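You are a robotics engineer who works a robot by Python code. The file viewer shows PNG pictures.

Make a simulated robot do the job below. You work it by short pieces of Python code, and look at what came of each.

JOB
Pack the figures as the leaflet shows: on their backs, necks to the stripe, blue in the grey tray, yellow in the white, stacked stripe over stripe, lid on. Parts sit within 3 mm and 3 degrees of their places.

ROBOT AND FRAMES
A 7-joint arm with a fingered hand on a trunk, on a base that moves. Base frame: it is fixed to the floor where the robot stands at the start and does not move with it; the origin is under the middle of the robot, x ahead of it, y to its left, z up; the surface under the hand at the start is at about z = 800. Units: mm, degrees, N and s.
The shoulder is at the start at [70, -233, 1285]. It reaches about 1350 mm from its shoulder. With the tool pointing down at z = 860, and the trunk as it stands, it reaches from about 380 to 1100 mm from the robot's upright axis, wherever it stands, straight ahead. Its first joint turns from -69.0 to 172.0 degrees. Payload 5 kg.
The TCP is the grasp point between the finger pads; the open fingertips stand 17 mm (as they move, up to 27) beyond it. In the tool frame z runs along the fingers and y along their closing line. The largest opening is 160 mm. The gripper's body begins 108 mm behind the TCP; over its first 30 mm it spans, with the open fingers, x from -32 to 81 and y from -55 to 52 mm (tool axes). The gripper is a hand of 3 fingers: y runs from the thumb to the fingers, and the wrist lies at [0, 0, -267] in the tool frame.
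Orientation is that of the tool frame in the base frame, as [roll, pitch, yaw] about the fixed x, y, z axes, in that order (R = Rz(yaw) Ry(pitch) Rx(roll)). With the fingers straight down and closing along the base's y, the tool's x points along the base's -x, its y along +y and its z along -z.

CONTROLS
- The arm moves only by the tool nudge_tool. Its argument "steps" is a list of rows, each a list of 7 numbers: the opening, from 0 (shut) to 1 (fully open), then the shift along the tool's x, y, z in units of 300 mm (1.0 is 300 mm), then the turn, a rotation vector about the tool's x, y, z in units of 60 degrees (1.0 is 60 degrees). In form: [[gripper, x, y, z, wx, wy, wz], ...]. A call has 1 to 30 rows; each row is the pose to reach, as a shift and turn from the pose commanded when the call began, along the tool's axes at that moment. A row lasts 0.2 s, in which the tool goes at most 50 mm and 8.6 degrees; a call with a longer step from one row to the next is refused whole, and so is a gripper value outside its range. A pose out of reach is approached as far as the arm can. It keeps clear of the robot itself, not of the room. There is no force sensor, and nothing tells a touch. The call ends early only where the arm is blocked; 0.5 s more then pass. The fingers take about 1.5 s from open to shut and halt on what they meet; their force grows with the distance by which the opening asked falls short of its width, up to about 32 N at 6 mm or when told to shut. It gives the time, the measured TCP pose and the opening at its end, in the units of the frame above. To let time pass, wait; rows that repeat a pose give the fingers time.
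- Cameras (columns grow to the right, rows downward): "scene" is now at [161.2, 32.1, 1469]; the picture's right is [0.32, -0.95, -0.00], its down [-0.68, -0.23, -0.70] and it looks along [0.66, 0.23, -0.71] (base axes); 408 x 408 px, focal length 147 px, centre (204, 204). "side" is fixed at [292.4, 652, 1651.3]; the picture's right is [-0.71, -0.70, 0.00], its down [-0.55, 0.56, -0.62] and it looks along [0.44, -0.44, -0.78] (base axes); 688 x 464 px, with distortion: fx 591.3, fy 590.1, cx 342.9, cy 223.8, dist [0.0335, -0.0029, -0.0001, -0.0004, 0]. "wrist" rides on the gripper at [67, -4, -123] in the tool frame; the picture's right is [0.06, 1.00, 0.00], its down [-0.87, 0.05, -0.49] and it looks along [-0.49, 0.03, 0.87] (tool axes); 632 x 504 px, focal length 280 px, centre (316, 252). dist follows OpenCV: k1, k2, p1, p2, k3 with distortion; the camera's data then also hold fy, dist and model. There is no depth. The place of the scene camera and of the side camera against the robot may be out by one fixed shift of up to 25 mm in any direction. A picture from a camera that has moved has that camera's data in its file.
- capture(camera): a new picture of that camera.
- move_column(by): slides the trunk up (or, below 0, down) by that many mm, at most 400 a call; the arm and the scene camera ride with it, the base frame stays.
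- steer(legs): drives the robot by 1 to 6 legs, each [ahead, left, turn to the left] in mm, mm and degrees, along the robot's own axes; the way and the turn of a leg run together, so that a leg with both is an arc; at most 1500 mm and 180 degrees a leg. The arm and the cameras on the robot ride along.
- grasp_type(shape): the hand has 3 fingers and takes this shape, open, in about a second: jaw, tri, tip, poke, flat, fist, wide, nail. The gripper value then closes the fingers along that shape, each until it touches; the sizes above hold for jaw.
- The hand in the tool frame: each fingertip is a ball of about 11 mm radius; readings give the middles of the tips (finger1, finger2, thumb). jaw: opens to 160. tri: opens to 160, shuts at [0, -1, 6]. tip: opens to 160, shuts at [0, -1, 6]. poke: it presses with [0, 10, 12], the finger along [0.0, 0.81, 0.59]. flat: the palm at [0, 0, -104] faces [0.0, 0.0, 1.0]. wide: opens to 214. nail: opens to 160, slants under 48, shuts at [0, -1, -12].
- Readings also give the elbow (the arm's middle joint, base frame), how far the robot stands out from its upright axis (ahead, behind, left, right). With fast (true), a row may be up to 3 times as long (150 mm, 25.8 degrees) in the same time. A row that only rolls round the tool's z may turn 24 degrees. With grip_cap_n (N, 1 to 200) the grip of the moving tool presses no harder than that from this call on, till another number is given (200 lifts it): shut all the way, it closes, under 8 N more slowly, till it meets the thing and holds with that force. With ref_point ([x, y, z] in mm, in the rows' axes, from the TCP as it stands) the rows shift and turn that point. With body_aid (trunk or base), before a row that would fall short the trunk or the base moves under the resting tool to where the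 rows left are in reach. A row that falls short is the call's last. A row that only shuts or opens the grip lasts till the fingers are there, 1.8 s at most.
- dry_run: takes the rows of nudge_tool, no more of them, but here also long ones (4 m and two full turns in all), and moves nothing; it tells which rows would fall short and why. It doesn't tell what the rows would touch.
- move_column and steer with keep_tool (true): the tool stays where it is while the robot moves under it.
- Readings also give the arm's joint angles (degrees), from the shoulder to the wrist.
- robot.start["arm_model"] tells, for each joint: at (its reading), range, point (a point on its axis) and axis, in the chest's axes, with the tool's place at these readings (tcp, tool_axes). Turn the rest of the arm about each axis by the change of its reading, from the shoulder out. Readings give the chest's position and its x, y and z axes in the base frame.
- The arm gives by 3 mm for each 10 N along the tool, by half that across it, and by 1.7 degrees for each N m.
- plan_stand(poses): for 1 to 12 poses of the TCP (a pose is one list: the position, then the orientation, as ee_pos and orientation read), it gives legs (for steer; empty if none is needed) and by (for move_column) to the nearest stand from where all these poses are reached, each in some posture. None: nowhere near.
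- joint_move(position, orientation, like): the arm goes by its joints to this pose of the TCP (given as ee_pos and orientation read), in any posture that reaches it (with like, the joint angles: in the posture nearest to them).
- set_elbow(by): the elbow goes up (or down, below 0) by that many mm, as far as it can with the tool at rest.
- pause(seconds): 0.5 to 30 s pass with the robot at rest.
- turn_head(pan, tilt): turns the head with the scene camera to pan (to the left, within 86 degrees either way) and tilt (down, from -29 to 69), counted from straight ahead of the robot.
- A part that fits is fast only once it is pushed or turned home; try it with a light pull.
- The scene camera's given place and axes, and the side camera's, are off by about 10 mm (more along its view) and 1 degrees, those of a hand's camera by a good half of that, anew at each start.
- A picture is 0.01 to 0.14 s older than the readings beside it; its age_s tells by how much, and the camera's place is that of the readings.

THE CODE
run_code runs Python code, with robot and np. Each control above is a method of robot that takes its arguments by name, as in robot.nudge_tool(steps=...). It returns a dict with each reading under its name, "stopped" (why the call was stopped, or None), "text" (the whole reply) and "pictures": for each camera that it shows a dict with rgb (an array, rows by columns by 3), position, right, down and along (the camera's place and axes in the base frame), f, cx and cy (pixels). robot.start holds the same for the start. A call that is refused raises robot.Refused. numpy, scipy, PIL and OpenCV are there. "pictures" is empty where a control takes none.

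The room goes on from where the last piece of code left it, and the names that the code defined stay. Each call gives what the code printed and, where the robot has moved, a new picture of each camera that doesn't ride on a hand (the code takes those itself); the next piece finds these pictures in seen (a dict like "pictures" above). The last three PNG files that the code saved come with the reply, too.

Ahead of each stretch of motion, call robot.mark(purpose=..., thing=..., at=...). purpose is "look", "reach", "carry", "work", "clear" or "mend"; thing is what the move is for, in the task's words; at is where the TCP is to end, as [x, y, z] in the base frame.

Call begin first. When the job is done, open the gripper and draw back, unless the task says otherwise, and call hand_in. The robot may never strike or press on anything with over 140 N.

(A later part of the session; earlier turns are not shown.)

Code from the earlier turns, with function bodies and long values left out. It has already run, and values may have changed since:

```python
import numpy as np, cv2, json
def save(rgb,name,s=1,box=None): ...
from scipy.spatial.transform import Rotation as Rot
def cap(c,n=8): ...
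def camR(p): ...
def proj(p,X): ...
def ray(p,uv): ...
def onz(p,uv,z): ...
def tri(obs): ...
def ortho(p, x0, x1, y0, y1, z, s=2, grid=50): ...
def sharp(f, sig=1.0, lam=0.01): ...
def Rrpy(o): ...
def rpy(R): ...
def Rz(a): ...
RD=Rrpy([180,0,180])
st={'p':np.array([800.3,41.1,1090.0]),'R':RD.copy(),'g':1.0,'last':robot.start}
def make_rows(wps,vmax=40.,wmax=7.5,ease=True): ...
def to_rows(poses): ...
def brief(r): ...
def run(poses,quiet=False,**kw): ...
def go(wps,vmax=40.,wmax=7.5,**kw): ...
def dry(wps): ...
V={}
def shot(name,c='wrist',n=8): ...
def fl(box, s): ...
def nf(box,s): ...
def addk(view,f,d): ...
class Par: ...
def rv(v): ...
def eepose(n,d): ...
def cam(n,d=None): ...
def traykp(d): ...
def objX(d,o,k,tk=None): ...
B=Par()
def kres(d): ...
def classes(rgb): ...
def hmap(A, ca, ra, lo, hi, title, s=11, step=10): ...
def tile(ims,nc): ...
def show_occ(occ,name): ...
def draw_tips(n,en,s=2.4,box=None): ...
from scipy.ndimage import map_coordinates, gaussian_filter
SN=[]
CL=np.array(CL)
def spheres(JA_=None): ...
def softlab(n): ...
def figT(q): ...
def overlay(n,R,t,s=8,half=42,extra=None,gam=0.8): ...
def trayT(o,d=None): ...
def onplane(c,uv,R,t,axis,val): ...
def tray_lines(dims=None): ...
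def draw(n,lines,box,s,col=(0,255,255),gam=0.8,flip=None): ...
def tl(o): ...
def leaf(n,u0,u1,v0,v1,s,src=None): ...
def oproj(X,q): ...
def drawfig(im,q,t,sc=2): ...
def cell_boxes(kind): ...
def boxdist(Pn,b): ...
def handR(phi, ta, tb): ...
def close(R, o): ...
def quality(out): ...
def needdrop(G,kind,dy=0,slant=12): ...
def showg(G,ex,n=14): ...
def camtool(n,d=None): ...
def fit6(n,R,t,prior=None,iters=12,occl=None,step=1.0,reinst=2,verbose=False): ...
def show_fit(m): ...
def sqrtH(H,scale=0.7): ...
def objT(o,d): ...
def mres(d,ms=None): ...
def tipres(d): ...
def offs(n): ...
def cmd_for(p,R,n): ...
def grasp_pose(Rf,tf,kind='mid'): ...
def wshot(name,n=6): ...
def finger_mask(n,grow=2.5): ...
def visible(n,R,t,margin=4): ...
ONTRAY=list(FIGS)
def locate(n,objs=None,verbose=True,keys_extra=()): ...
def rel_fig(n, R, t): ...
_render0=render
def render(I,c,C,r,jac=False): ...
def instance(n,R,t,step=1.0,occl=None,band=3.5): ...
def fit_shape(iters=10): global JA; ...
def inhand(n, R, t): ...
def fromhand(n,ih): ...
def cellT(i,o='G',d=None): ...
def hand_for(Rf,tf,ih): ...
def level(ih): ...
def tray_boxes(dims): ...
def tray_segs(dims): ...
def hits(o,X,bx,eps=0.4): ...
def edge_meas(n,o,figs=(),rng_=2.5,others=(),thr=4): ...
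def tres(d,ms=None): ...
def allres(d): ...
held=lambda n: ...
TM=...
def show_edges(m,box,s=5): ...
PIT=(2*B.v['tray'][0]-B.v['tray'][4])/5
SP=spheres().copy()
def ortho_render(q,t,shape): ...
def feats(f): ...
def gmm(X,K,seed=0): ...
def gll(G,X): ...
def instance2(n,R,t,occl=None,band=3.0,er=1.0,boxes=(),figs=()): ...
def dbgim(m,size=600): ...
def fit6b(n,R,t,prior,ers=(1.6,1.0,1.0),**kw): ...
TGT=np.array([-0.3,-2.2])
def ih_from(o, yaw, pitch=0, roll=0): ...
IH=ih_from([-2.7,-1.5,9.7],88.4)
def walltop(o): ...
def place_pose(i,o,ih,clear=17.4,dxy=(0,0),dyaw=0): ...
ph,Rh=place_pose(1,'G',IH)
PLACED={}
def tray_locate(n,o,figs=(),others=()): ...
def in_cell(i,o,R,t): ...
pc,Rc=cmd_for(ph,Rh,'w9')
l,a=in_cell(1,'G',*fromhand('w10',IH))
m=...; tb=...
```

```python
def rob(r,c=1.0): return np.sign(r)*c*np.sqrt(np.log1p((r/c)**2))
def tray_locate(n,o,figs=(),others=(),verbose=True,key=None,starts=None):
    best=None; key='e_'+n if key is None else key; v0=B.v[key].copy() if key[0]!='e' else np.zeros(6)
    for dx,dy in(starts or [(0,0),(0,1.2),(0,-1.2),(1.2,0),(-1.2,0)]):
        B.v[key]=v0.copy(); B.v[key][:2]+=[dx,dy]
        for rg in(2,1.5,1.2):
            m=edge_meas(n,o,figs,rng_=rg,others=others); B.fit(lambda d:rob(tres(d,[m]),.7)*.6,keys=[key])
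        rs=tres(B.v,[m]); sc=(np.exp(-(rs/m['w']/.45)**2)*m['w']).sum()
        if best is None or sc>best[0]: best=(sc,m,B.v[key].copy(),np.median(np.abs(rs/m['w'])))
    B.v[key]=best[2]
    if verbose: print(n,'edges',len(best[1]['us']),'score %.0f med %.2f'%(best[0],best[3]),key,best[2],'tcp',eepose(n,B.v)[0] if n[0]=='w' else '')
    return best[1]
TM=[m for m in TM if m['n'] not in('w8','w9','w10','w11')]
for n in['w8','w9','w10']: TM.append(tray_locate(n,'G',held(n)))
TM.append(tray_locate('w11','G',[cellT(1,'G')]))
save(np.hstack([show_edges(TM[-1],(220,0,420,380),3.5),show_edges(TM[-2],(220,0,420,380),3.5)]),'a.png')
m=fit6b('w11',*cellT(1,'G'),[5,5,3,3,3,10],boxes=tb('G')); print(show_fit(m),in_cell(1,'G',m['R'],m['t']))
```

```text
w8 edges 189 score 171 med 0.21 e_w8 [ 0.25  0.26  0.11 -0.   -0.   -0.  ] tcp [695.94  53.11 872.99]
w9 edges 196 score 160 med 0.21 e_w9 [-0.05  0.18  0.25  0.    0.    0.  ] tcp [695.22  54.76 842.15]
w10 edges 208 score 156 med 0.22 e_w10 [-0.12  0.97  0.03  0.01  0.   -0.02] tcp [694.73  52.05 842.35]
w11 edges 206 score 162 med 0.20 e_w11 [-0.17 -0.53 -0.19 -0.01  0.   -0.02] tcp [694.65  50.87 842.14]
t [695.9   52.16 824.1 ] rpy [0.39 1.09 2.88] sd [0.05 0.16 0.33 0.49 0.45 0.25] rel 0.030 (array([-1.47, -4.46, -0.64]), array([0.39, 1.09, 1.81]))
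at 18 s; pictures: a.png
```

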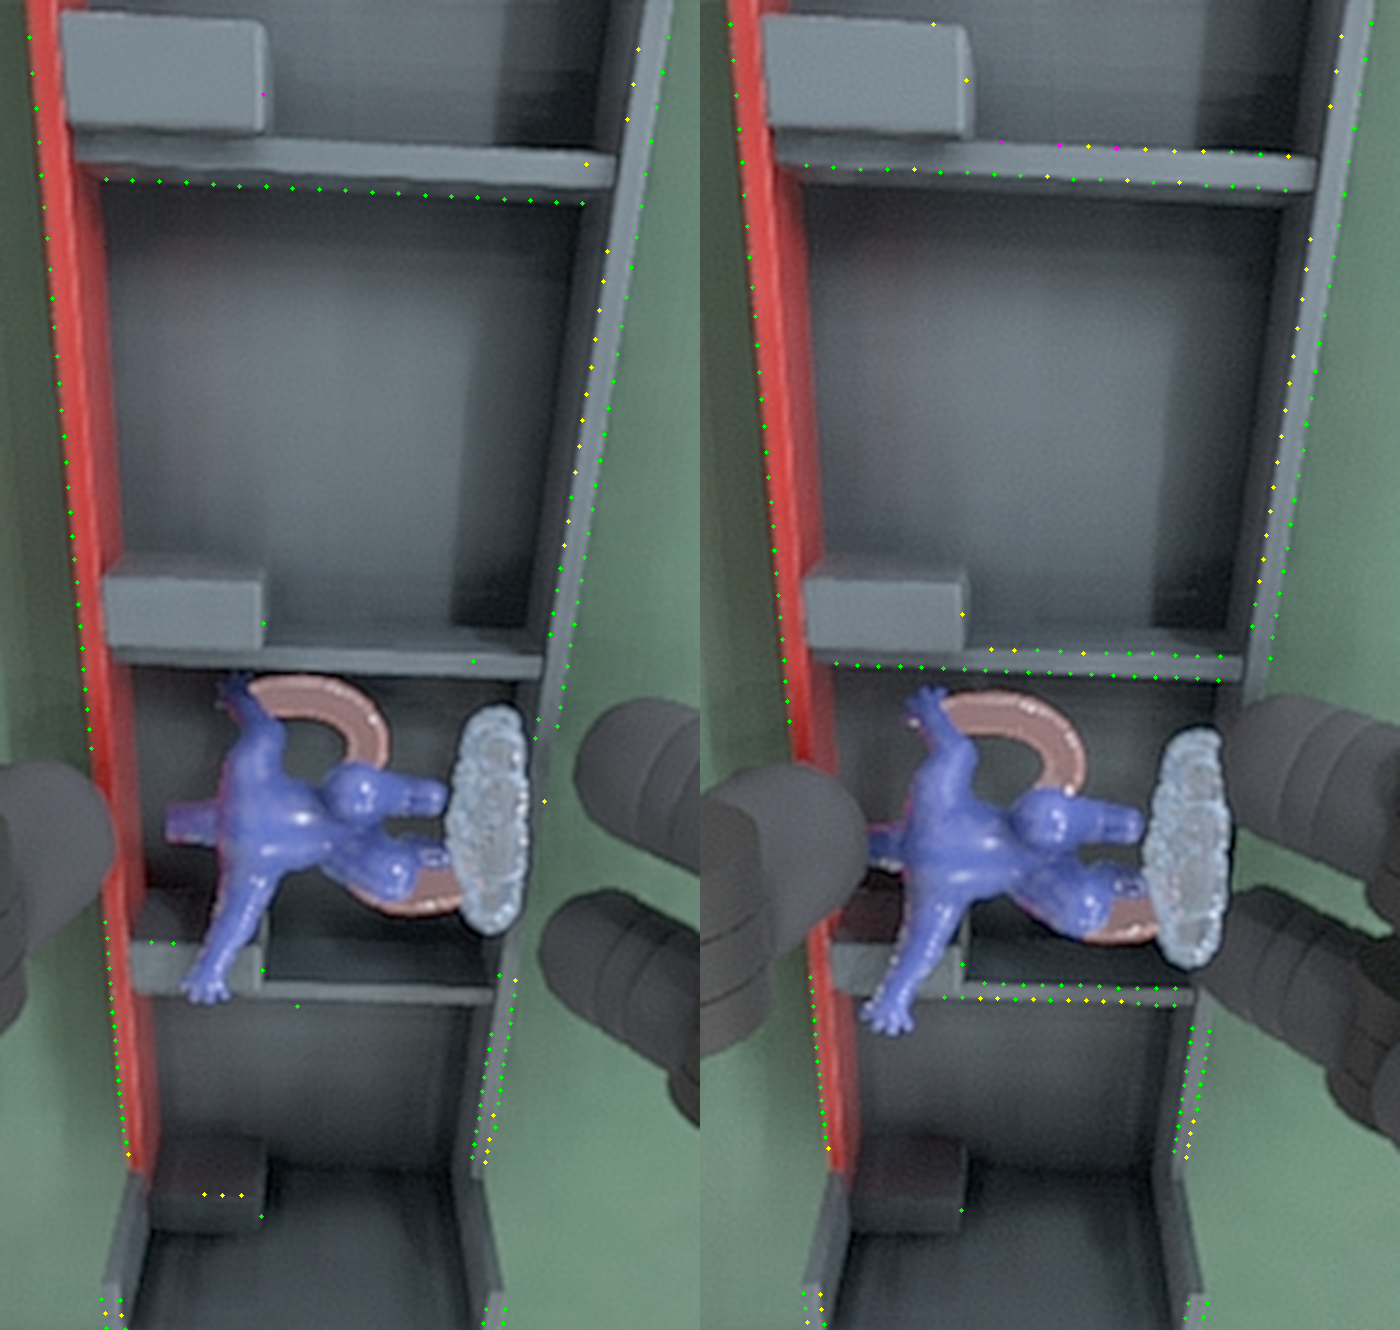

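```python
def tray_segs(dims,pol=False):
    L,Wd,H,h,t,a,bl,bw,bh=dims; pit=(2*L-t)/5; s=[]  # (a,b,direction to the bright top face, inner?)
    for sy in(1,-1):
        s+=[((Wd-2,sy*L,H),(-Wd+2,sy*L,H),(0,0,0)),((Wd-t-2,sy*(L-t),H),(-Wd+t+2,sy*(L-t),H),(0,sy,0))]
        for sx in(1,-1):
            s+=[((sx*Wd,sy*(L-2),H),(sx*Wd,sy*(L-a+2),H),(0,0,0)),((sx*(Wd-t),sy*(L-t-2),H),(sx*(Wd-t),sy*(L-a+2),H),(sx,0,0))]
    s+=[((-Wd,L-a-2,h),(-Wd,a-L+2,h),(0,0,0)),((Wd+.3,L-a-2,h+.3),(Wd+.3,a-L+2,h+.3),(0,0,0))]
    for i in range(5):
        y=L-t-i*pit; s.append(((-Wd+t,y-(3 if i else a),h),(-Wd+t,y-pit+t+(3 if i<4 else a),h),(-1,0,0)))
        s+=[((Wd-t-2,y-bw,bh),(Wd-t-bl+2,y-bw,bh),(0,1,0)),((Wd-t-bl,y-2,bh),(Wd-t-bl,y-bw+2,bh),(1,0,0))]
        if i: s+=[((-Wd+t+2,y,h),(Wd-t-bl-2,y,h),(0,1,0)),((-Wd+t+2,y+t,h),(Wd-t-2,y+t,h),(0,-1,0))]
    s=np.array(s,float); return s if pol else s[:,:2]
def edge_prof(n,o,figs=(),others=(),rg=7):
    c=cam(n); R,t=objT(o,B.v); dims=B.v['tray']; sg=tray_segs(dims,True); oc=R.T@(c['position']-t); idx=[];us=[]
    for i,(a,b,_) in enumerate(sg):
        k=max(1,int(np.linalg.norm(b-a)/(3 if abs(a[0]-b[0])>1 else 6))); idx+=[i]*k; us+=list((np.arange(k)+.5)/k)
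    idx=np.array(idx); us=np.array(us); Xl=sg[idx,0]*(1-us[:,None])+sg[idx,1]*us[:,None]; X=Xl@R.T+t; dl=sg[idx,1]-sg[idx,0]; dl/=np.linalg.norm(dl,axis=1,keepdims=True)
    ok=~hits(oc,Xl,tray_boxes(dims))&((X-c['position'])@c['along']>30); uv=proj(c,X); Hh,Ww=V[n]['rgb'].shape[:2]; ok&=(uv>8).all(1)&(uv[:,0]<Ww-8)&(uv[:,1]<Hh-8)
    for R2,t2,bx in others: ok&=~hits(R2.T@(c['position']-t2),(X-t2)@R2,bx,-1.5)
    if n[0]=='w': ok&=finger_mask(n,2)(uv)>0
    D=X-c['position']; D/=np.linalg.norm(D,axis=1,keepdims=True)
    for Rf,tf in figs:
        E=SP[:,:3]@Rf.T+tf-c['position']; tt=D@E.T; ok&=(np.sqrt(np.maximum((E*E).sum(1)-tt*tt,0))-SP[:,3]).min(1)>2.5
    idx,us,X,uv,dl=idx[ok],us[ok],X[ok],uv[ok],dl[ok]; tg=proj(c,X+dl@R.T)-uv; tg/=np.linalg.norm(tg,axis=1,keepdims=True); nr=np.c_[-tg[:,1],tg[:,0]]
    pol=np.sign(np.round(((proj(c,X+sg[idx,2]@R.T)-uv)*nr).sum(1),6))
    p=V[n]; img=p.setdefault('eg',sharp(p['rgbf'],0.7,0.03).astype(np.float32) if n[0]=='w' else p['rgbf']); ss=np.arange(-rg-.5,rg+.51,.25); prof=0
    for a in(-1.5,-.5,.5,1.5):
        q=uv[:,None]+nr[:,None]*ss[None,:,None]+tg[:,None]*a-.5
        prof=prof+np.stack([map_coordinates(img[...,k],[q[...,1],q[...,0]],order=3,prefilter=False,mode='nearest') for k in range(3)],-1)/4
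    df=prof[:,4:]-prof[:,:-4]; g=np.where(pol[:,None]==0,np.linalg.norm(df,axis=-1),np.maximum(df.mean(-1)*pol[:,None]*1.73,0))
    return dict(n=n,obj=o,idx=idx,us=us,nr=nr,uv0=uv,g=g,s=ss[2:-2],X=X)
def pick(E,s0,rg=1.1,thr=4):
    g,s2=E['g'],E['s']; pk=np.zeros_like(g,bool); pk[:,1:-1]=(g[:,1:-1]>=g[:,:-2])&(g[:,1:-1]>g[:,2:]); pk&=np.abs(s2[None]-s0[:,None])<rg
    k=np.where(pk,g,-1).argmax(1); ar=np.arange(len(k)); good=pk[ar,k]&(g[ar,k]>thr); k=np.clip(k,1,len(s2)-2)
    a,b,cc=g[ar,k-1],g[ar,k],g[ar,k+1]; s=s2[k]+.125*(a-cc)/np.minimum(a-2*b+cc,-1e-6)
    return dict(n=E['n'],obj=E['obj'],idx=E['idx'][good],us=E['us'][good],nr=E['nr'][good],uv=(E['uv0']+E['nr']*s[:,None])[good],w=np.clip(b[good]/20,.3,1)/0.8)
def tray_locate(n,o,figs=(),others=(),verbose=True,key=None,span=2.5,sig=1.2):
    key='e_'+n if key is None else key
    if key[0]=='e': B.v[key]=np.zeros(6)
    E=edge_prof(n,o,figs,others); c=cam(n); sgn=-1 if key[0]=='e' else 1
    Jt=np.stack([((proj(c,E['X']+sgn*np.eye(3)[k])-E['uv0'])*E['nr']).sum(1) for k in range(3)],1)
    a=np.arange(-span,span+.01,span/10); G3=np.stack(np.meshgrid(a,a,a[::2]*.6,indexing='ij'),-1).reshape(-1,3); S3=G3@Jt.T
    k=np.clip(np.round((S3-E['s'][0])/.25).astype(int),0,len(E['s'])-1); en=np.sqrt(np.minimum(E['g'],40)); sc=en[np.arange(len(Jt))[None],k].sum(1)-((G3/sig)**2).sum(1)*3
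    B.v[key][:3]+=G3[sc.argmax()]
    for it in range(3):
        R,t=objT(o,B.v); sg=tray_segs(B.v['tray']); X=(sg[E['idx'],0]*(1-E['us'][:,None])+sg[E['idx'],1]*E['us'][:,None])@R.T+t
        m=pick(E,((proj(cam(n),X)-E['uv0'])*E['nr']).sum(1),1.4); B.fit(lambda d:rob(tres(d,[m]),.7)*.6,keys=[key])
    rs=tres(B.v,[m])/m['w']; cr=np.abs(tray_segs(B.v['tray'])[m['idx'],0,0]-tray_segs(B.v['tray'])[m['idx'],1,0])>1
    if verbose: print(n,'edges %d/%d cross %d med %.2f'%(len(rs),len(Jt),cr.sum(),np.median(np.abs(rs))),key,B.v[key],'tcp',eepose(n,B.v)[0] if n[0]=='w' else '')
    return m
for rep in range(2):
    TM=[tray_locate(n,'G',held(n),verbose=rep) for n in['w8','w9','w10']]+[tray_locate('w11','G',[cellT(1,'G')],verbose=rep),tray_locate('w0','G',verbose=rep),tray_locate('w1','G',verbose=rep),tray_locate('w2','W',verbose=rep)]
    def allres(d): return np.r_[rob(kres(d),1.5),rob(mres(d),1.5),tipres(d),rob(tres(d),.7)*.7]
    r=B.fit(allres)
for k in ['mount','zf','tray','G','W']: print(k,B.v[k],B.sd[k])
PIT=(2*B.v['tray'][0]-B.v['tray'][4])/5
save(np.hstack([show_edges(TM[3],(220,0,420,380),3.5),show_edges(TM[0],(220,0,420,380),3.5)]),'a.png')
m=fit6b('w11',*cellT(1,'G'),[5,5,3,3,3,10],boxes=tb('G')); print(show_fit(m),in_cell(1,'G',m['R'],m['t'])); print('before release',in_cell(1,'G',*fromhand('w10',IH)))
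```

```text
w8 edges 173/181 cross 111 med 0.13 e_w8 [ 0.29 -0.14 -0.11 -0.01 -0.   -0.  ] tcp [695.98  52.72 872.77]
w9 edges 199/202 cross 138 med 0.24 e_w9 [ 0.01 -0.28  0.1  -0.01  0.01 -0.  ] tcp [695.28  54.3  842.  ]
w10 edges 200/204 cross 139 med 0.22 e_w10 [-0.05  0.55 -0.17 -0.01  0.   -0.02] tcp [694.81  51.63 842.15]
w11 edges 208/214 cross 137 med 0.23 e_w11 [-0.13  0.45 -0.22 -0.    0.01 -0.02] tcp [694.7   51.85 842.1 ]
w0 edges 352/358 cross 222 med 0.17 e_w0 [-0.02 -0.1  -0.37  0.   -0.01 -0.01] tcp [ 799.97   41.08 1089.83]
w1 edges 305/308 cross 187 med 0.19 e_w1 [ 0.26  0.06  0.24 -0.02 -0.01  0.01] tcp [ 740.46  200.58 1034.65]
w2 edges 315/328 cross 186 med 0.34 e_w2 [-0.43 -0.08 -0.15  0.    0.03 -0.  ] tcp [701.87 385.18 939.35]
mount [-2.23 -0.43  3.58 -0.13  0.3  -0.03] [0.24 0.27 0.56 0.05 0.04 0.07]
zf [819.49] [0.6]
tray [146.28  34.25  45.61  18.24   3.21  18.87  21.99   9.47  19.96] [0.15 0.05 0.45 0.45 0.05 0.18 0.15 0.11 0.5 ]
G [698.47  -1.5  806.24   1.06] [0.31 0.26 0.76 0.07]
W [979.7  446.   806.32   7.4 ] [0.51 0.42 0.84 0.11]
t [695.98  53.07 824.19] rpy [0.27 0.97 2.86] sd [0.05 0.15 0.32 0.44 0.44 0.25] rel 0.030 (array([-1.48, -3.26, -0.29]), array([0.27, 0.97, 1.8 ]))
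before release (array([ 0.  , -3.15,  7.95]), array([0.03, 0.08, 0.38]))
at 18 s; pictures: a.png
```

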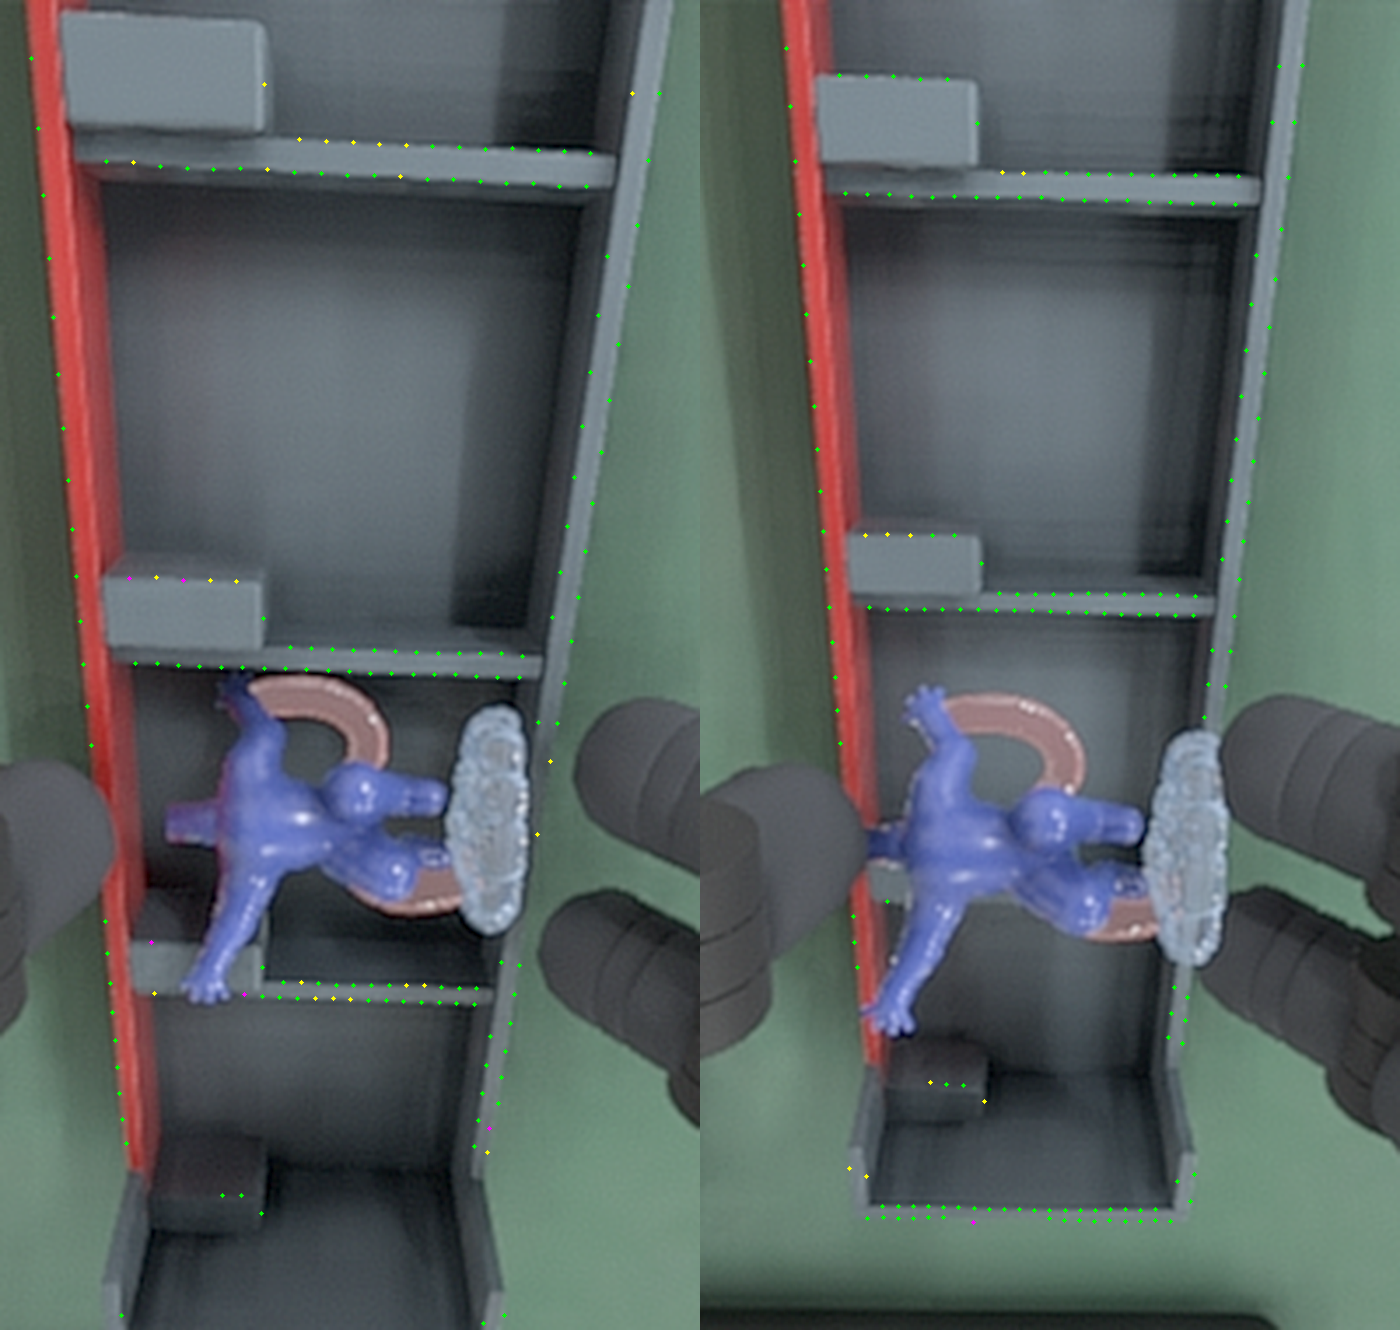

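```python
TGT=np.array([0.7,-2.3])
def hand_in_cell(n,i,o):
    te,Re=eepose(n,B.v); return in_cell(i,o,Re@RD.T,te)
print(hand_in_cell('w11',1,'G'))
def cellpose(i,o,xyz,yaw):
    Rt,tt=trayT(o); return tt+Rt@(np.array(xyz,float)+[0,(2-i)*PIT,B.v['tray'][3]]), Rt@Rz(yaw)@RD
xf=0.5-36.8+42.4
p1,R1=cmd_for(*cellpose(1,'G',[xf-3.5,-3.6,17.8],90),'w11'); p2,R2=cmd_for(*cellpose(1,'G',[xf,-2.9,17.8],90),'w11')
robot.mark(purpose='work',thing='blue figure',at=p2.round(1).tolist())
r=go([(p1,R1,None,4),(p2,R2,None,2)])
p=wshot('w12',6); Rf,tf=cellT(1,'G'); TM.append(tray_locate('w12','G',[(Rf,tf)])); print(hand_in_cell('w12',1,'G'))
def cellT(i,o='G',d=None):
    R,t=trayT(o,d); return R, t+R@np.array([TGT[0],(2-i)*PIT+TGT[1],B.v['tray'][3]-0.3])
m=fit6b('w12',*cellT(1,'G'),[5,5,.5,2,2,10],boxes=tb('G')); print(show_fit(m),in_cell(1,'G',m['R'],m['t']))
save(np.hstack([overlay('w12',m['R'],m['t'],s=14,half=45)[:750,:750],dbgim(m,750)]),'a.png')
```

```text
(array([-2.78, -4.45, 17.61]), array([ 0.07, -0.03, 88.77]))
{'t': 19.3, 'ee_pos': [703.3, 53.5, 840.8], 'orientation': [179.6, 0.1, -89.2], 'width': 64.6, 'fingertips': [[15.1, 42.7, 6.2], [-14.9, 42.9, 6.5], [0.0, -44.0, 4.0]], 'joint angles': [106.9, 10.0, -123.9, 102.7, -56.6, 9.9, -0.2], 'stopped': None}
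err [0.5  1.39 0.03] [ 0.25  0.44 -0.19]
w12 edges 207/209 cross 139 med 0.24 e_w12 [-0.93 -0.32  0.09 -0.01  0.01  0.03] tcp [702.36  53.61 841.07]
(array([ 4.9 , -2.84, 16.59]), array([ 0.2 , -0.19, 89.75]))
t [697.56  52.31 824.39] rpy [0.89 1.46 1.24] sd [0.06 0.17 0.35 0.46 0.47 0.26] rel 0.031 (array([ 0.09, -4.05, -0.08]), array([0.89, 1.46, 0.18]))
at 19 s; pictures: scene, side, a.png
```

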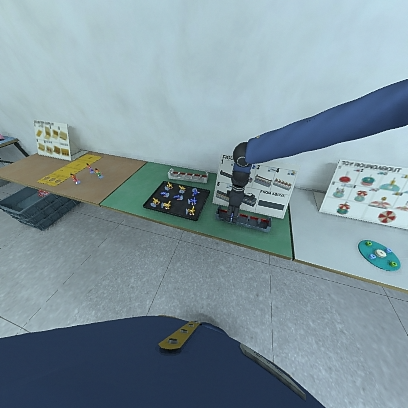

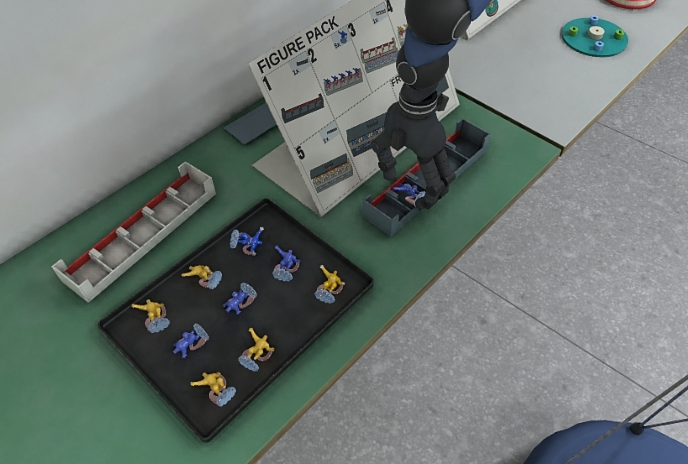

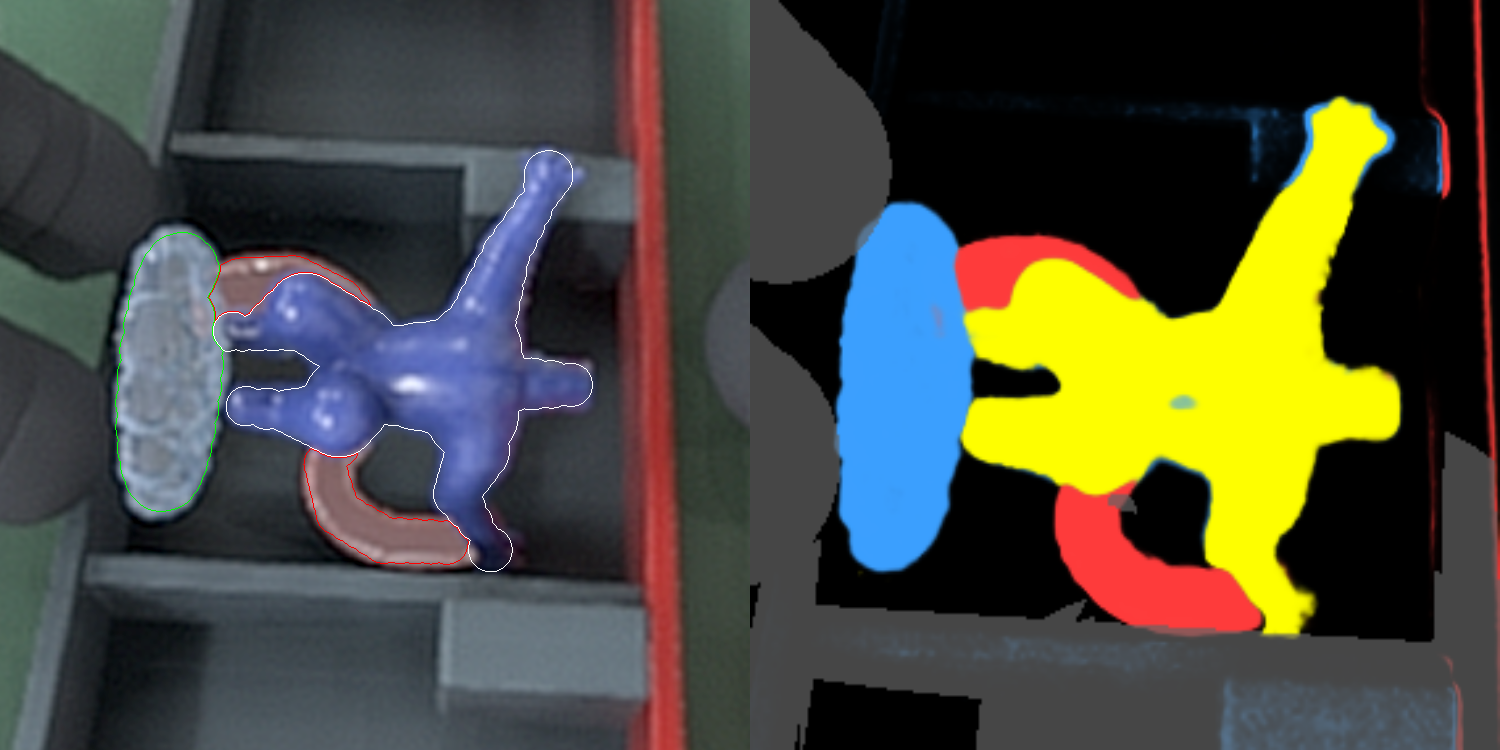

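```python
PLACED['B1']=('G',1,np.array([0.09,-4.05,-0.2]),-0.5)
def ballx(y,z,r,sg):
    d2=(SP[:,3]+r)**2-(SP[:,1]-y)**2-(SP[:,2]-z)**2; x=np.where(d2>0,sg*SP[:,0]+np.sqrt(np.maximum(d2,0)),-99); k=x.argmax(); c=np.array([sg*x[k],y,z]); n=SP[k,:3]-c
    return c,n/np.linalg.norm(n),SN[k]
for z in(5,6.5,8,9.5):
    ys=np.arange(2,22,.25); xs=[ballx(y,z,11.7,1)[0][0] for y in ys]; y=ys[int(np.argmin(xs))]
    print(z,ballx(y-.5,z,11.7,1),ballx(y+.5,z,11.7,1))
for y,z in((0,5),(0,6.5),(6,6),(9,6),(9,8),(11,6)): print(ballx(y,z,10.7,-1))
print(ballx(0,6,11.7,1),ballx(0,7.5,11.7,1))
def finger_pts(yf,yt):
    pts=[]
    for k in range(3):
        y=yf if k<2 else yt; sg=1 if k<2 else -1; x=[15,-15,0][k]
        dip=np.interp(y,[11,43,79.5,90],[33,59.6,83.9,87] if k<2 else [25,52.7,81.5,86.5]); dz=np.interp(y,[11,43,79.5,90],[-11,-17,-21,-20.4] if k<2 else [-17,-20,-22.6,-22]); pip=np.interp(y,[11,43,79.5,90],[58,70,78,74] if k<2 else [62,74,80,74])
        ch=[(x,sg*y,6 if k<2 else 4.5,11 if k<2 else 12),(x,sg*dip,dz,13.5),(x,sg*pip,-57,16)]
        for a,b in zip(ch[:-1],ch[1:]):
            for u in np.linspace(0,1,7): pts.append(np.r_[np.array(a)*(1-u)+np.array(b)*u,k])
    return np.array(pts)
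def pinch(Tc,Ac,which):
    # thumb ball centre Tc, finger ball centre Ac in the figure frame (same hand level); which: 0 finger1, 1 finger2
    d=np.array(Ac[:2])-Tc[:2]; D=np.linalg.norm(d); sx=15 if which==0 else -15; w=np.sqrt(D*D-225)
    for s in(1,-1):
        phi=np.degrees(np.arctan2(d[1],d[0]))+s*np.degrees(np.arcsin(15/D)); R=Rz(phi-90)@RD
        if abs((R.T@np.r_[d,0])[0]-sx)<.1: break
    o=np.array(Tc)+R[:,1]*(w/2+.5)+[0,0,4.5]
    return o.round(2),round(phi%360,1),round(w-22.5,1)
print('left',pinch(ballx(-.5,6.5,11.7,1)[0],ballx(-.5,5,10.7,-1)[0],1))
print('right',pinch(ballx(11.5,8,11.7,1)[0],ballx(8,6.5,10.7,-1)[0],0))
```

```text
5 (array([29.66, 12.  ,  5.  ]), array([-0.48, -0.84, -0.26]), 'nk0-nk1') (array([29.31, 13.  ,  5.  ]), array([-0.92,  0.27,  0.3 ]), 'eR-wR')
6.5 (array([29.96, 11.25,  6.5 ]), array([-0.5 , -0.79, -0.36]), 'nk0-nk1') (array([29.46, 12.25,  6.5 ]), array([-0.93,  0.33,  0.19]), 'eR-wR')
8 (array([29.85, 10.5 ,  8.  ]), array([-0.49, -0.73, -0.47]), 'nk0-nk1') (array([29.39, 11.5 ,  8.  ]), array([-0.92,  0.38,  0.08]), 'eR-wR')
9.5 (array([29.33,  9.75,  9.5 ]), array([-0.45, -0.68, -0.57]), 'nk0-nk1') (array([29.11, 10.75,  9.5 ]), array([-0.9 ,  0.43, -0.02]), 'eR-wR')
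(array([-38.99,   0.  ,   5.  ]), array([1.  , 0.  , 0.02]), 'base')
(array([-38.95,   0.  ,   6.5 ]), array([ 1.  ,  0.  , -0.08]), 'base')
(array([-38.72,   6.  ,   6.  ]), array([ 0.98, -0.16, -0.11]), 'base')
(array([-38.94,   9.  ,   6.  ]), array([1.  , 0.09, 0.02]), 'base')
(array([-38.98,   9.  ,   8.  ]), array([ 1.  , -0.05,  0.01]), 'base')
(array([-38.98,  11.  ,   6.  ]), array([ 1.  , -0.05,  0.02]), 'base')
(array([36.34,  0.  ,  6.  ]), array([-0.94, -0.  , -0.33]), 'nk0-nk1') (array([35.72,  0.  ,  7.5 ]), array([-0.9 , -0.  , -0.43]), 'nk0-nk1')
left (array([-0.41, -7.95, 11.  ]), np.float64(191.5), np.float64(51.1))
right (array([-3.98, 17.23, 12.5 ]), np.float64(170.3), np.float64(44.2))
at 19 s; pictures: none, as the robot has not moved
```

```python
GK={'mid':([-1.2,0,11.5],180,53),'left':([-0.6,-7.95,11.3],191.5,51),'right':([-4.3,17.0,13.3],170.3,44.5)}
def grasp_pose(Rf,tf,kind='mid'):
    o,phi,w=GK[kind]; return tf+Rf@np.array(o), Rf@Rz(phi-90)@RD
f=fl((0,0),2.4)
cor=np.array([tri([(cam('w2'),f(1237,1090)),(cam('w1'),f(650,1140)),(cam('s0'),(373.5,284))])[0],tri([(cam('w2'),f(1078,422)),(cam('w1'),f(708,570)),(cam('s0'),(267,198))])[0],tri([(cam('w2'),f(62,1030)),(cam('s0'),(204,440))])[0]]); print(cor)
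RIM=np.array([[[612,238,800],[619,595,816.5]],[[879,238,800],[887,595,816.5]],[[612,236,800],[887,244,816.5]],[[612,589,800],[887,597,816.5]]],float)
def pick_clear(fig,kind,extra,others):
    Rf,tf=objT(fig,B.v); pg,Rg=grasp_pose(Rf,tf,kind); w=GK[kind][2]+extra; fp=finger_pts(w/2+10.7,w/2+11.7); X=fp[:,:3]@Rg.T+pg; out={}
    for o in others+[fig]:
        R,t=objT(o,B.v); S_=SP[:,:3]@R.T+t
        out[o]=min((np.linalg.norm((X+[0,0,dz])[:,None]-S_[None],axis=-1)-fp[:,3:4]-SP[:,3]).min() for dz in(0,4,8,12,16,20))
    out['rim']=(boxdist(X,RIM)-fp[:,3]).min(); own=out.pop(fig); k=min(out,key=out.get); return '%s: %s %.1f own %.1f'%(kind,k,out[k],own)
for fig in ONTRAY:
    oth=[o for o in ONTRAY if o!=fig and (fig[0]=='B' or o[0]=='Y')]
    print(fig,B.v[fig],[pick_clear(fig,k,10,oth) for k in GK])
```

```text
[[616.69 237.36 810.49]
 [884.72 240.03 814.73]
 [610.28 592.4  817.12]]
B2 [746.09 519.35  89.73] ['mid: B3 12.7 own 4.4', 'left: B3 14.1 own 4.2', 'right: B3 13.3 own 2.5']
B3 [747.91 419.8   96.79] ['mid: B4 9.7 own 4.4', 'left: B2 14.4 own 4.2', 'right: B4 10.0 own 2.5']
B4 [746.53 315.03 -58.51] ['mid: B3 13.9 own 4.4', 'left: Y3 20.4 own 4.2', 'right: B3 3.5 own 2.5']
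B5 [ 827.92  330.94 -148.18] ['mid: B4 -0.4 own 4.4', 'left: B4 1.2 own 4.2', 'right: rim -0.7 own 2.5']
Y1 [662.07 533.45   1.91] ['mid: rim -2.5 own 4.4', 'left: rim -2.7 own 4.2', 'right: rim -0.7 own 2.5']
Y2 [659.94 453.63 -73.3 ] ['mid: Y1 3.4 own 4.4', 'left: rim -2.7 own 4.2', 'right: Y1 4.9 own 2.5']
Y3 [663.8  293.45 -65.99] ['mid: rim 2.9 own 4.4', 'left: rim -2.6 own 4.2', 'right: rim 13.4 own 2.5']
Y4 [827.44 526.63 -16.05] ['mid: rim 3.0 own 4.4', 'left: rim 3.7 own 4.2', 'right: rim 7.1 own 2.5']
Y5 [830.68 427.58  16.36] ['mid: rim 0.8 own 4.4', 'left: rim 1.5 own 4.2', 'right: rim 10.0 own 2.5']
at 19 s; pictures: none, as the robot has not moved
```

```python
NV=[12]
def nxt(n=6):
    NV[0]+=1; name='w%d'%NV[0]; wshot(name,n); return name
def reach(fig,kind,out,ztrav=892,extra=12,bias=(0,0,0)):
    pg,Rg=grasp_pose(*objT(fig,B.v),kind); g=(GK[kind][2]+extra+2)/160; p0=st['p'].copy(); colour='blue figure' if fig[0]=='B' else 'yellow figure'
    wps=[(p0+w[:3],None,None,w[3]) for w in np.array(out,float)]
    if wps:
        robot.mark(purpose='clear',thing=colour,at=wps[-1][0].round(1).tolist()); poses=make_rows(wps,ease=False)
    a=wps[-1][0] if wps else p0; pe=pg+np.array(bias); d=pe-a; d[2]=0; D=np.linalg.norm(d); d/=D
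    w2=wps+[(np.r_[(a+d*min(25,D/3))[:2],max(ztrav,a[2])],None,None,40),(np.r_[(pe-d*18)[:2],ztrav-4],Rg,g,45),(pe+[0,0,36],Rg,g,30),(pe+[0,0,12],Rg,g,20),(pe+[0,0,1],Rg,g,12)]
    robot.mark(purpose='reach',thing=colour,at=pg.round(1).tolist())
    r=go(w2); n=nxt(); ms=locate(n,verbose=False); print(n,[m['obj'] for m in ms],'e',B.v['e_'+n])
    m=fit6(n,*objT(fig,B.v),prior=[10,10,.3,.5,.5,10],occl=finger_mask(n,0)); print(show_fit(m),B.v[fig]); print('TCP in fig',rel_fig(n,*objT(fig,B.v)),'want',GK[kind])
    save(draw_tips(n,n,4,(150,110,510,360)),'a.png'); return n
n=reach('B4','left',[(-2.5,0,3,6),(-3,0,42,25)])
```

```text
{'t': 23.0, 'ee_pos': [741.5, 314.2, 830.6], 'orientation': [179.9, -0.2, -137.0], 'width': 64.6, 'fingertips': [[15.1, 42.7, 6.2], [-14.9, 42.9, 6.5], [0.0, -44.0, 4.0]], 'joint angles': [98.0, -13.5, -114.7, 71.4, -66.9, 15.5, 43.4], 'stopped': None}
err [ 2.06  2.81 -1.19] [-0.06  0.21  0.01]
w13 ['B4', 'Y3', 'Y4', 'Y5'] e [-0.44 -0.18  0.27  0.05 -0.15  0.  ]
t [746.36 314.8  819.87] rpy [  0.15   0.89 -58.14] sd [0.09 0.1  0.23 0.37 0.39 0.24] rel 0.027 [746.53 315.03 -58.51]
TCP in fig (array([-2.07, -5.49, 11.64]), array([ -0.02,  -0.07, 101.45])) want ([-0.6, -7.95, 11.3], 191.5, 51)
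at 23 s; pictures: scene, side, a.png
```

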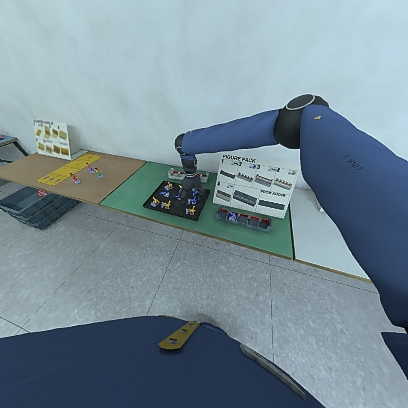

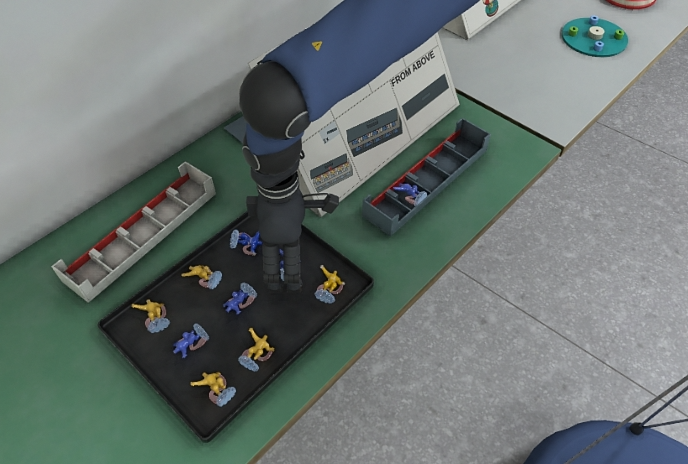

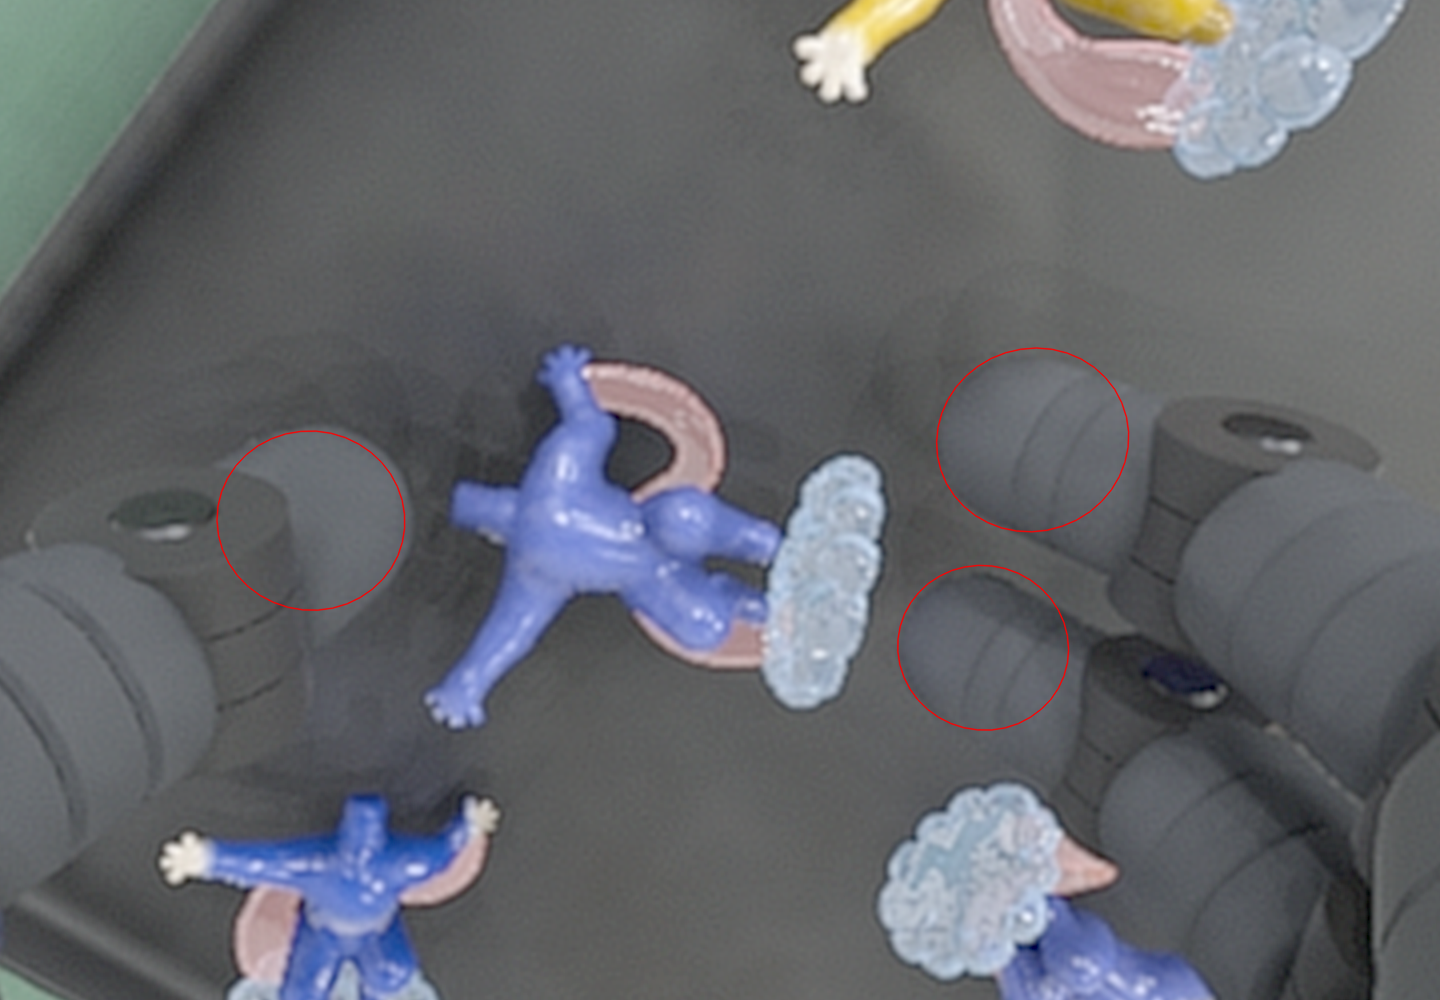

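```python
def grip(fig,kind,n,tol=0.9,short=5.5,capn=6):
    pg,Rg=grasp_pose(*objT(fig,B.v),kind); w=GK[kind][2]
    for it in range(2):
        te,Re=eepose(n,B.v); err=te-pg; ae=np.degrees(Rot.from_matrix(Re@Rg.T).as_rotvec()[2])
        if np.abs(err).max()<tol*(1 if it==0 else 1.3) and abs(ae)<0.8: break
        pc,Rc=cmd_for(pg,Rg,n); Rc=Rz(-ae)@st['R']
        r=run([(pc,Rc,(w+9)/160 if it==0 else st['g'])],quiet=True); n=nxt(4); locate(n,verbose=False); print(n,'TCP in fig',rel_fig(n,*objT(fig,B.v)),'width',r['width'])
    r=run([(st['p'].copy(),st['R'].copy(),(w-short)/160)],grip_cap_n=capn)
    n=nxt(); locate(n,[f for f in ONTRAY if f!=fig],verbose=False)
    m=fit6(n,*objT(fig,B.v),prior=[10,10,.4,3,3,10],occl=finger_mask(n,0)); print(n,show_fit(m),B.v[fig]); print('TCP in fig',rel_fig(n,m['R'],m['t']))
    save(draw_tips(n,n,4,(150,110,510,360)),'a.png'); return n,m
n,m=grip('B4','left',n)
```

```text
w14 TCP in fig (array([-0.96, -9.13, 11.29]), array([ -0.04,  -0.09, 101.44])) width 59.2
w15 TCP in fig (array([-0.35, -8.31, 11.86]), array([ -0.05,  -0.08, 101.44])) width 60.7
{'t': 25.6, 'ee_pos': [740.6, 311.1, 830.8], 'orientation': [179.9, -0.2, -137.0], 'width': 44.7, 'fingertips': [[15.0, 28.0, 5.0], [-15.0, 33.2, 6.8], [-0.3, -33.7, 4.4]], 'joint angles': [98.0, -13.1, -114.6, 72.0, -67.0, 15.2, 43.7], 'stopped': None}
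err [ 1.31  1.93 -0.67] [-0.06  0.21 -0.11]
w16 t [746.32 314.37 819.6 ] rpy [  1.14   3.21 -59.32] sd [0.12 0.12 0.29 0.4  0.41 0.26] rel 0.031 [746.53 315.03 -58.51]
TCP in fig (array([-1.3 , -7.69, 11.85]), array([ -2.88,   1.61, 102.22]))
at 26 s; pictures: scene, side, a.png
```

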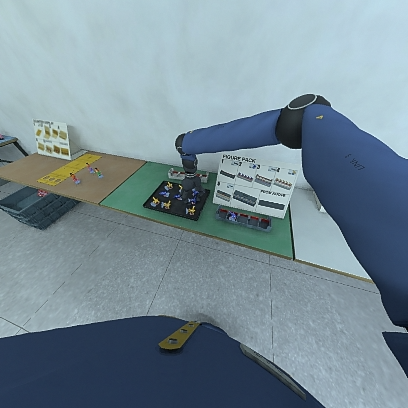

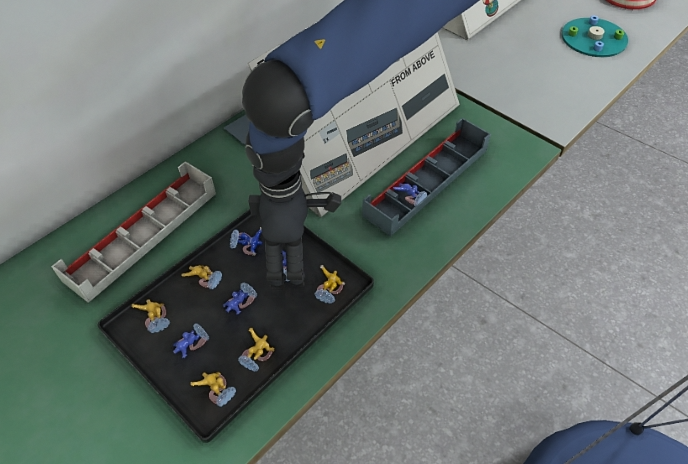

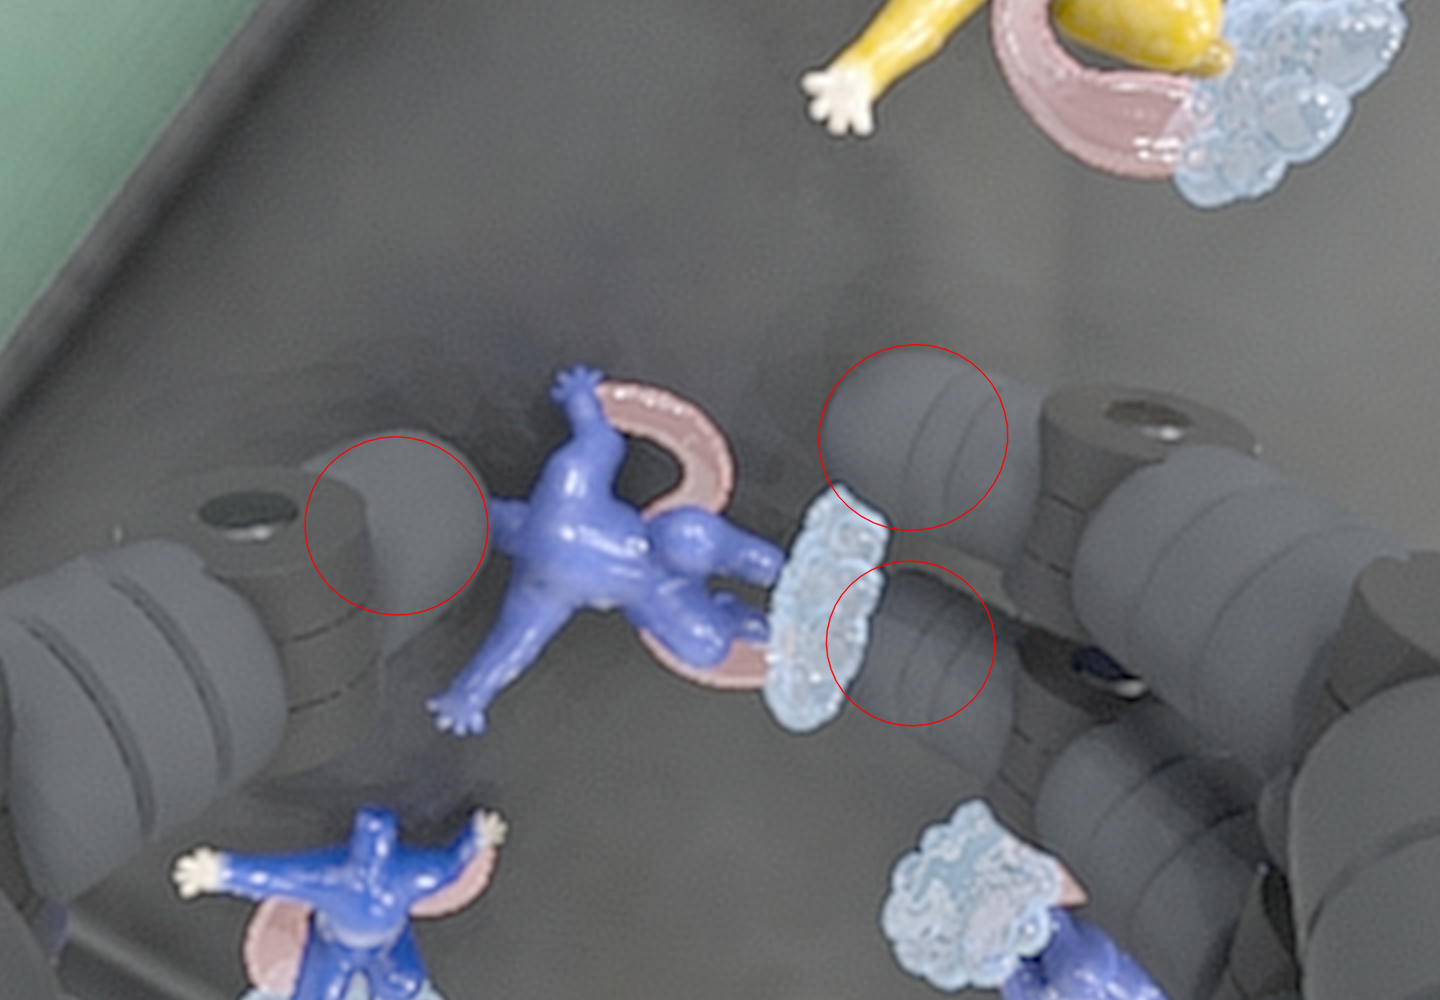

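```python
IH=inhand(n,m['R'],m['t']); ONTRAY.remove('B4')
ph,Rh=place_pose(0,'G',level(IH))
robot.mark(purpose='carry',thing='blue figure',at=ph.round(1).tolist())
p0=st['p'].copy()
r=go([(p0+[0,0,12],None,None,10),(p0+[-2,-6,58],None,None,30)])
n=nxt(); m=fit6b(n,*fromhand(n,IH),[5,5,2,10,10,10]); print(show_fit(m)); print(rel_fig(n,m['R'],m['t']))
save(np.hstack([overlay(n,m['R'],m['t'],s=14,half=45)[:750,:750],dbgim(m,750)]),'a.png')
```

```text
{'t': 26.9, 'ee_pos': [736.8, 305.7, 889.9], 'orientation': [180.0, 0.0, -137.0], 'width': 46.8, 'fingertips': [[14.4, 33.1, 5.8], [-15.0, 33.2, 6.8], [-0.5, -35.3, 5.5]], 'joint angles': [102.1, -11.6, -112.2, 75.0, -68.9, 17.5, 44.6], 'stopped': None}
err [-0.49  2.53  0.43] [-0.    0.   -0.11]
t [742.05 304.97 889.29] rpy [-15.61  10.87 -57.86] sd [0.11 0.12 0.28 0.45 0.43 0.23] rel 0.337
(array([-3.62, -3.81, -1.5 ]), array([-13.55, -13.33, 100.91]))
at 27 s; pictures: scene, side, a.png
```

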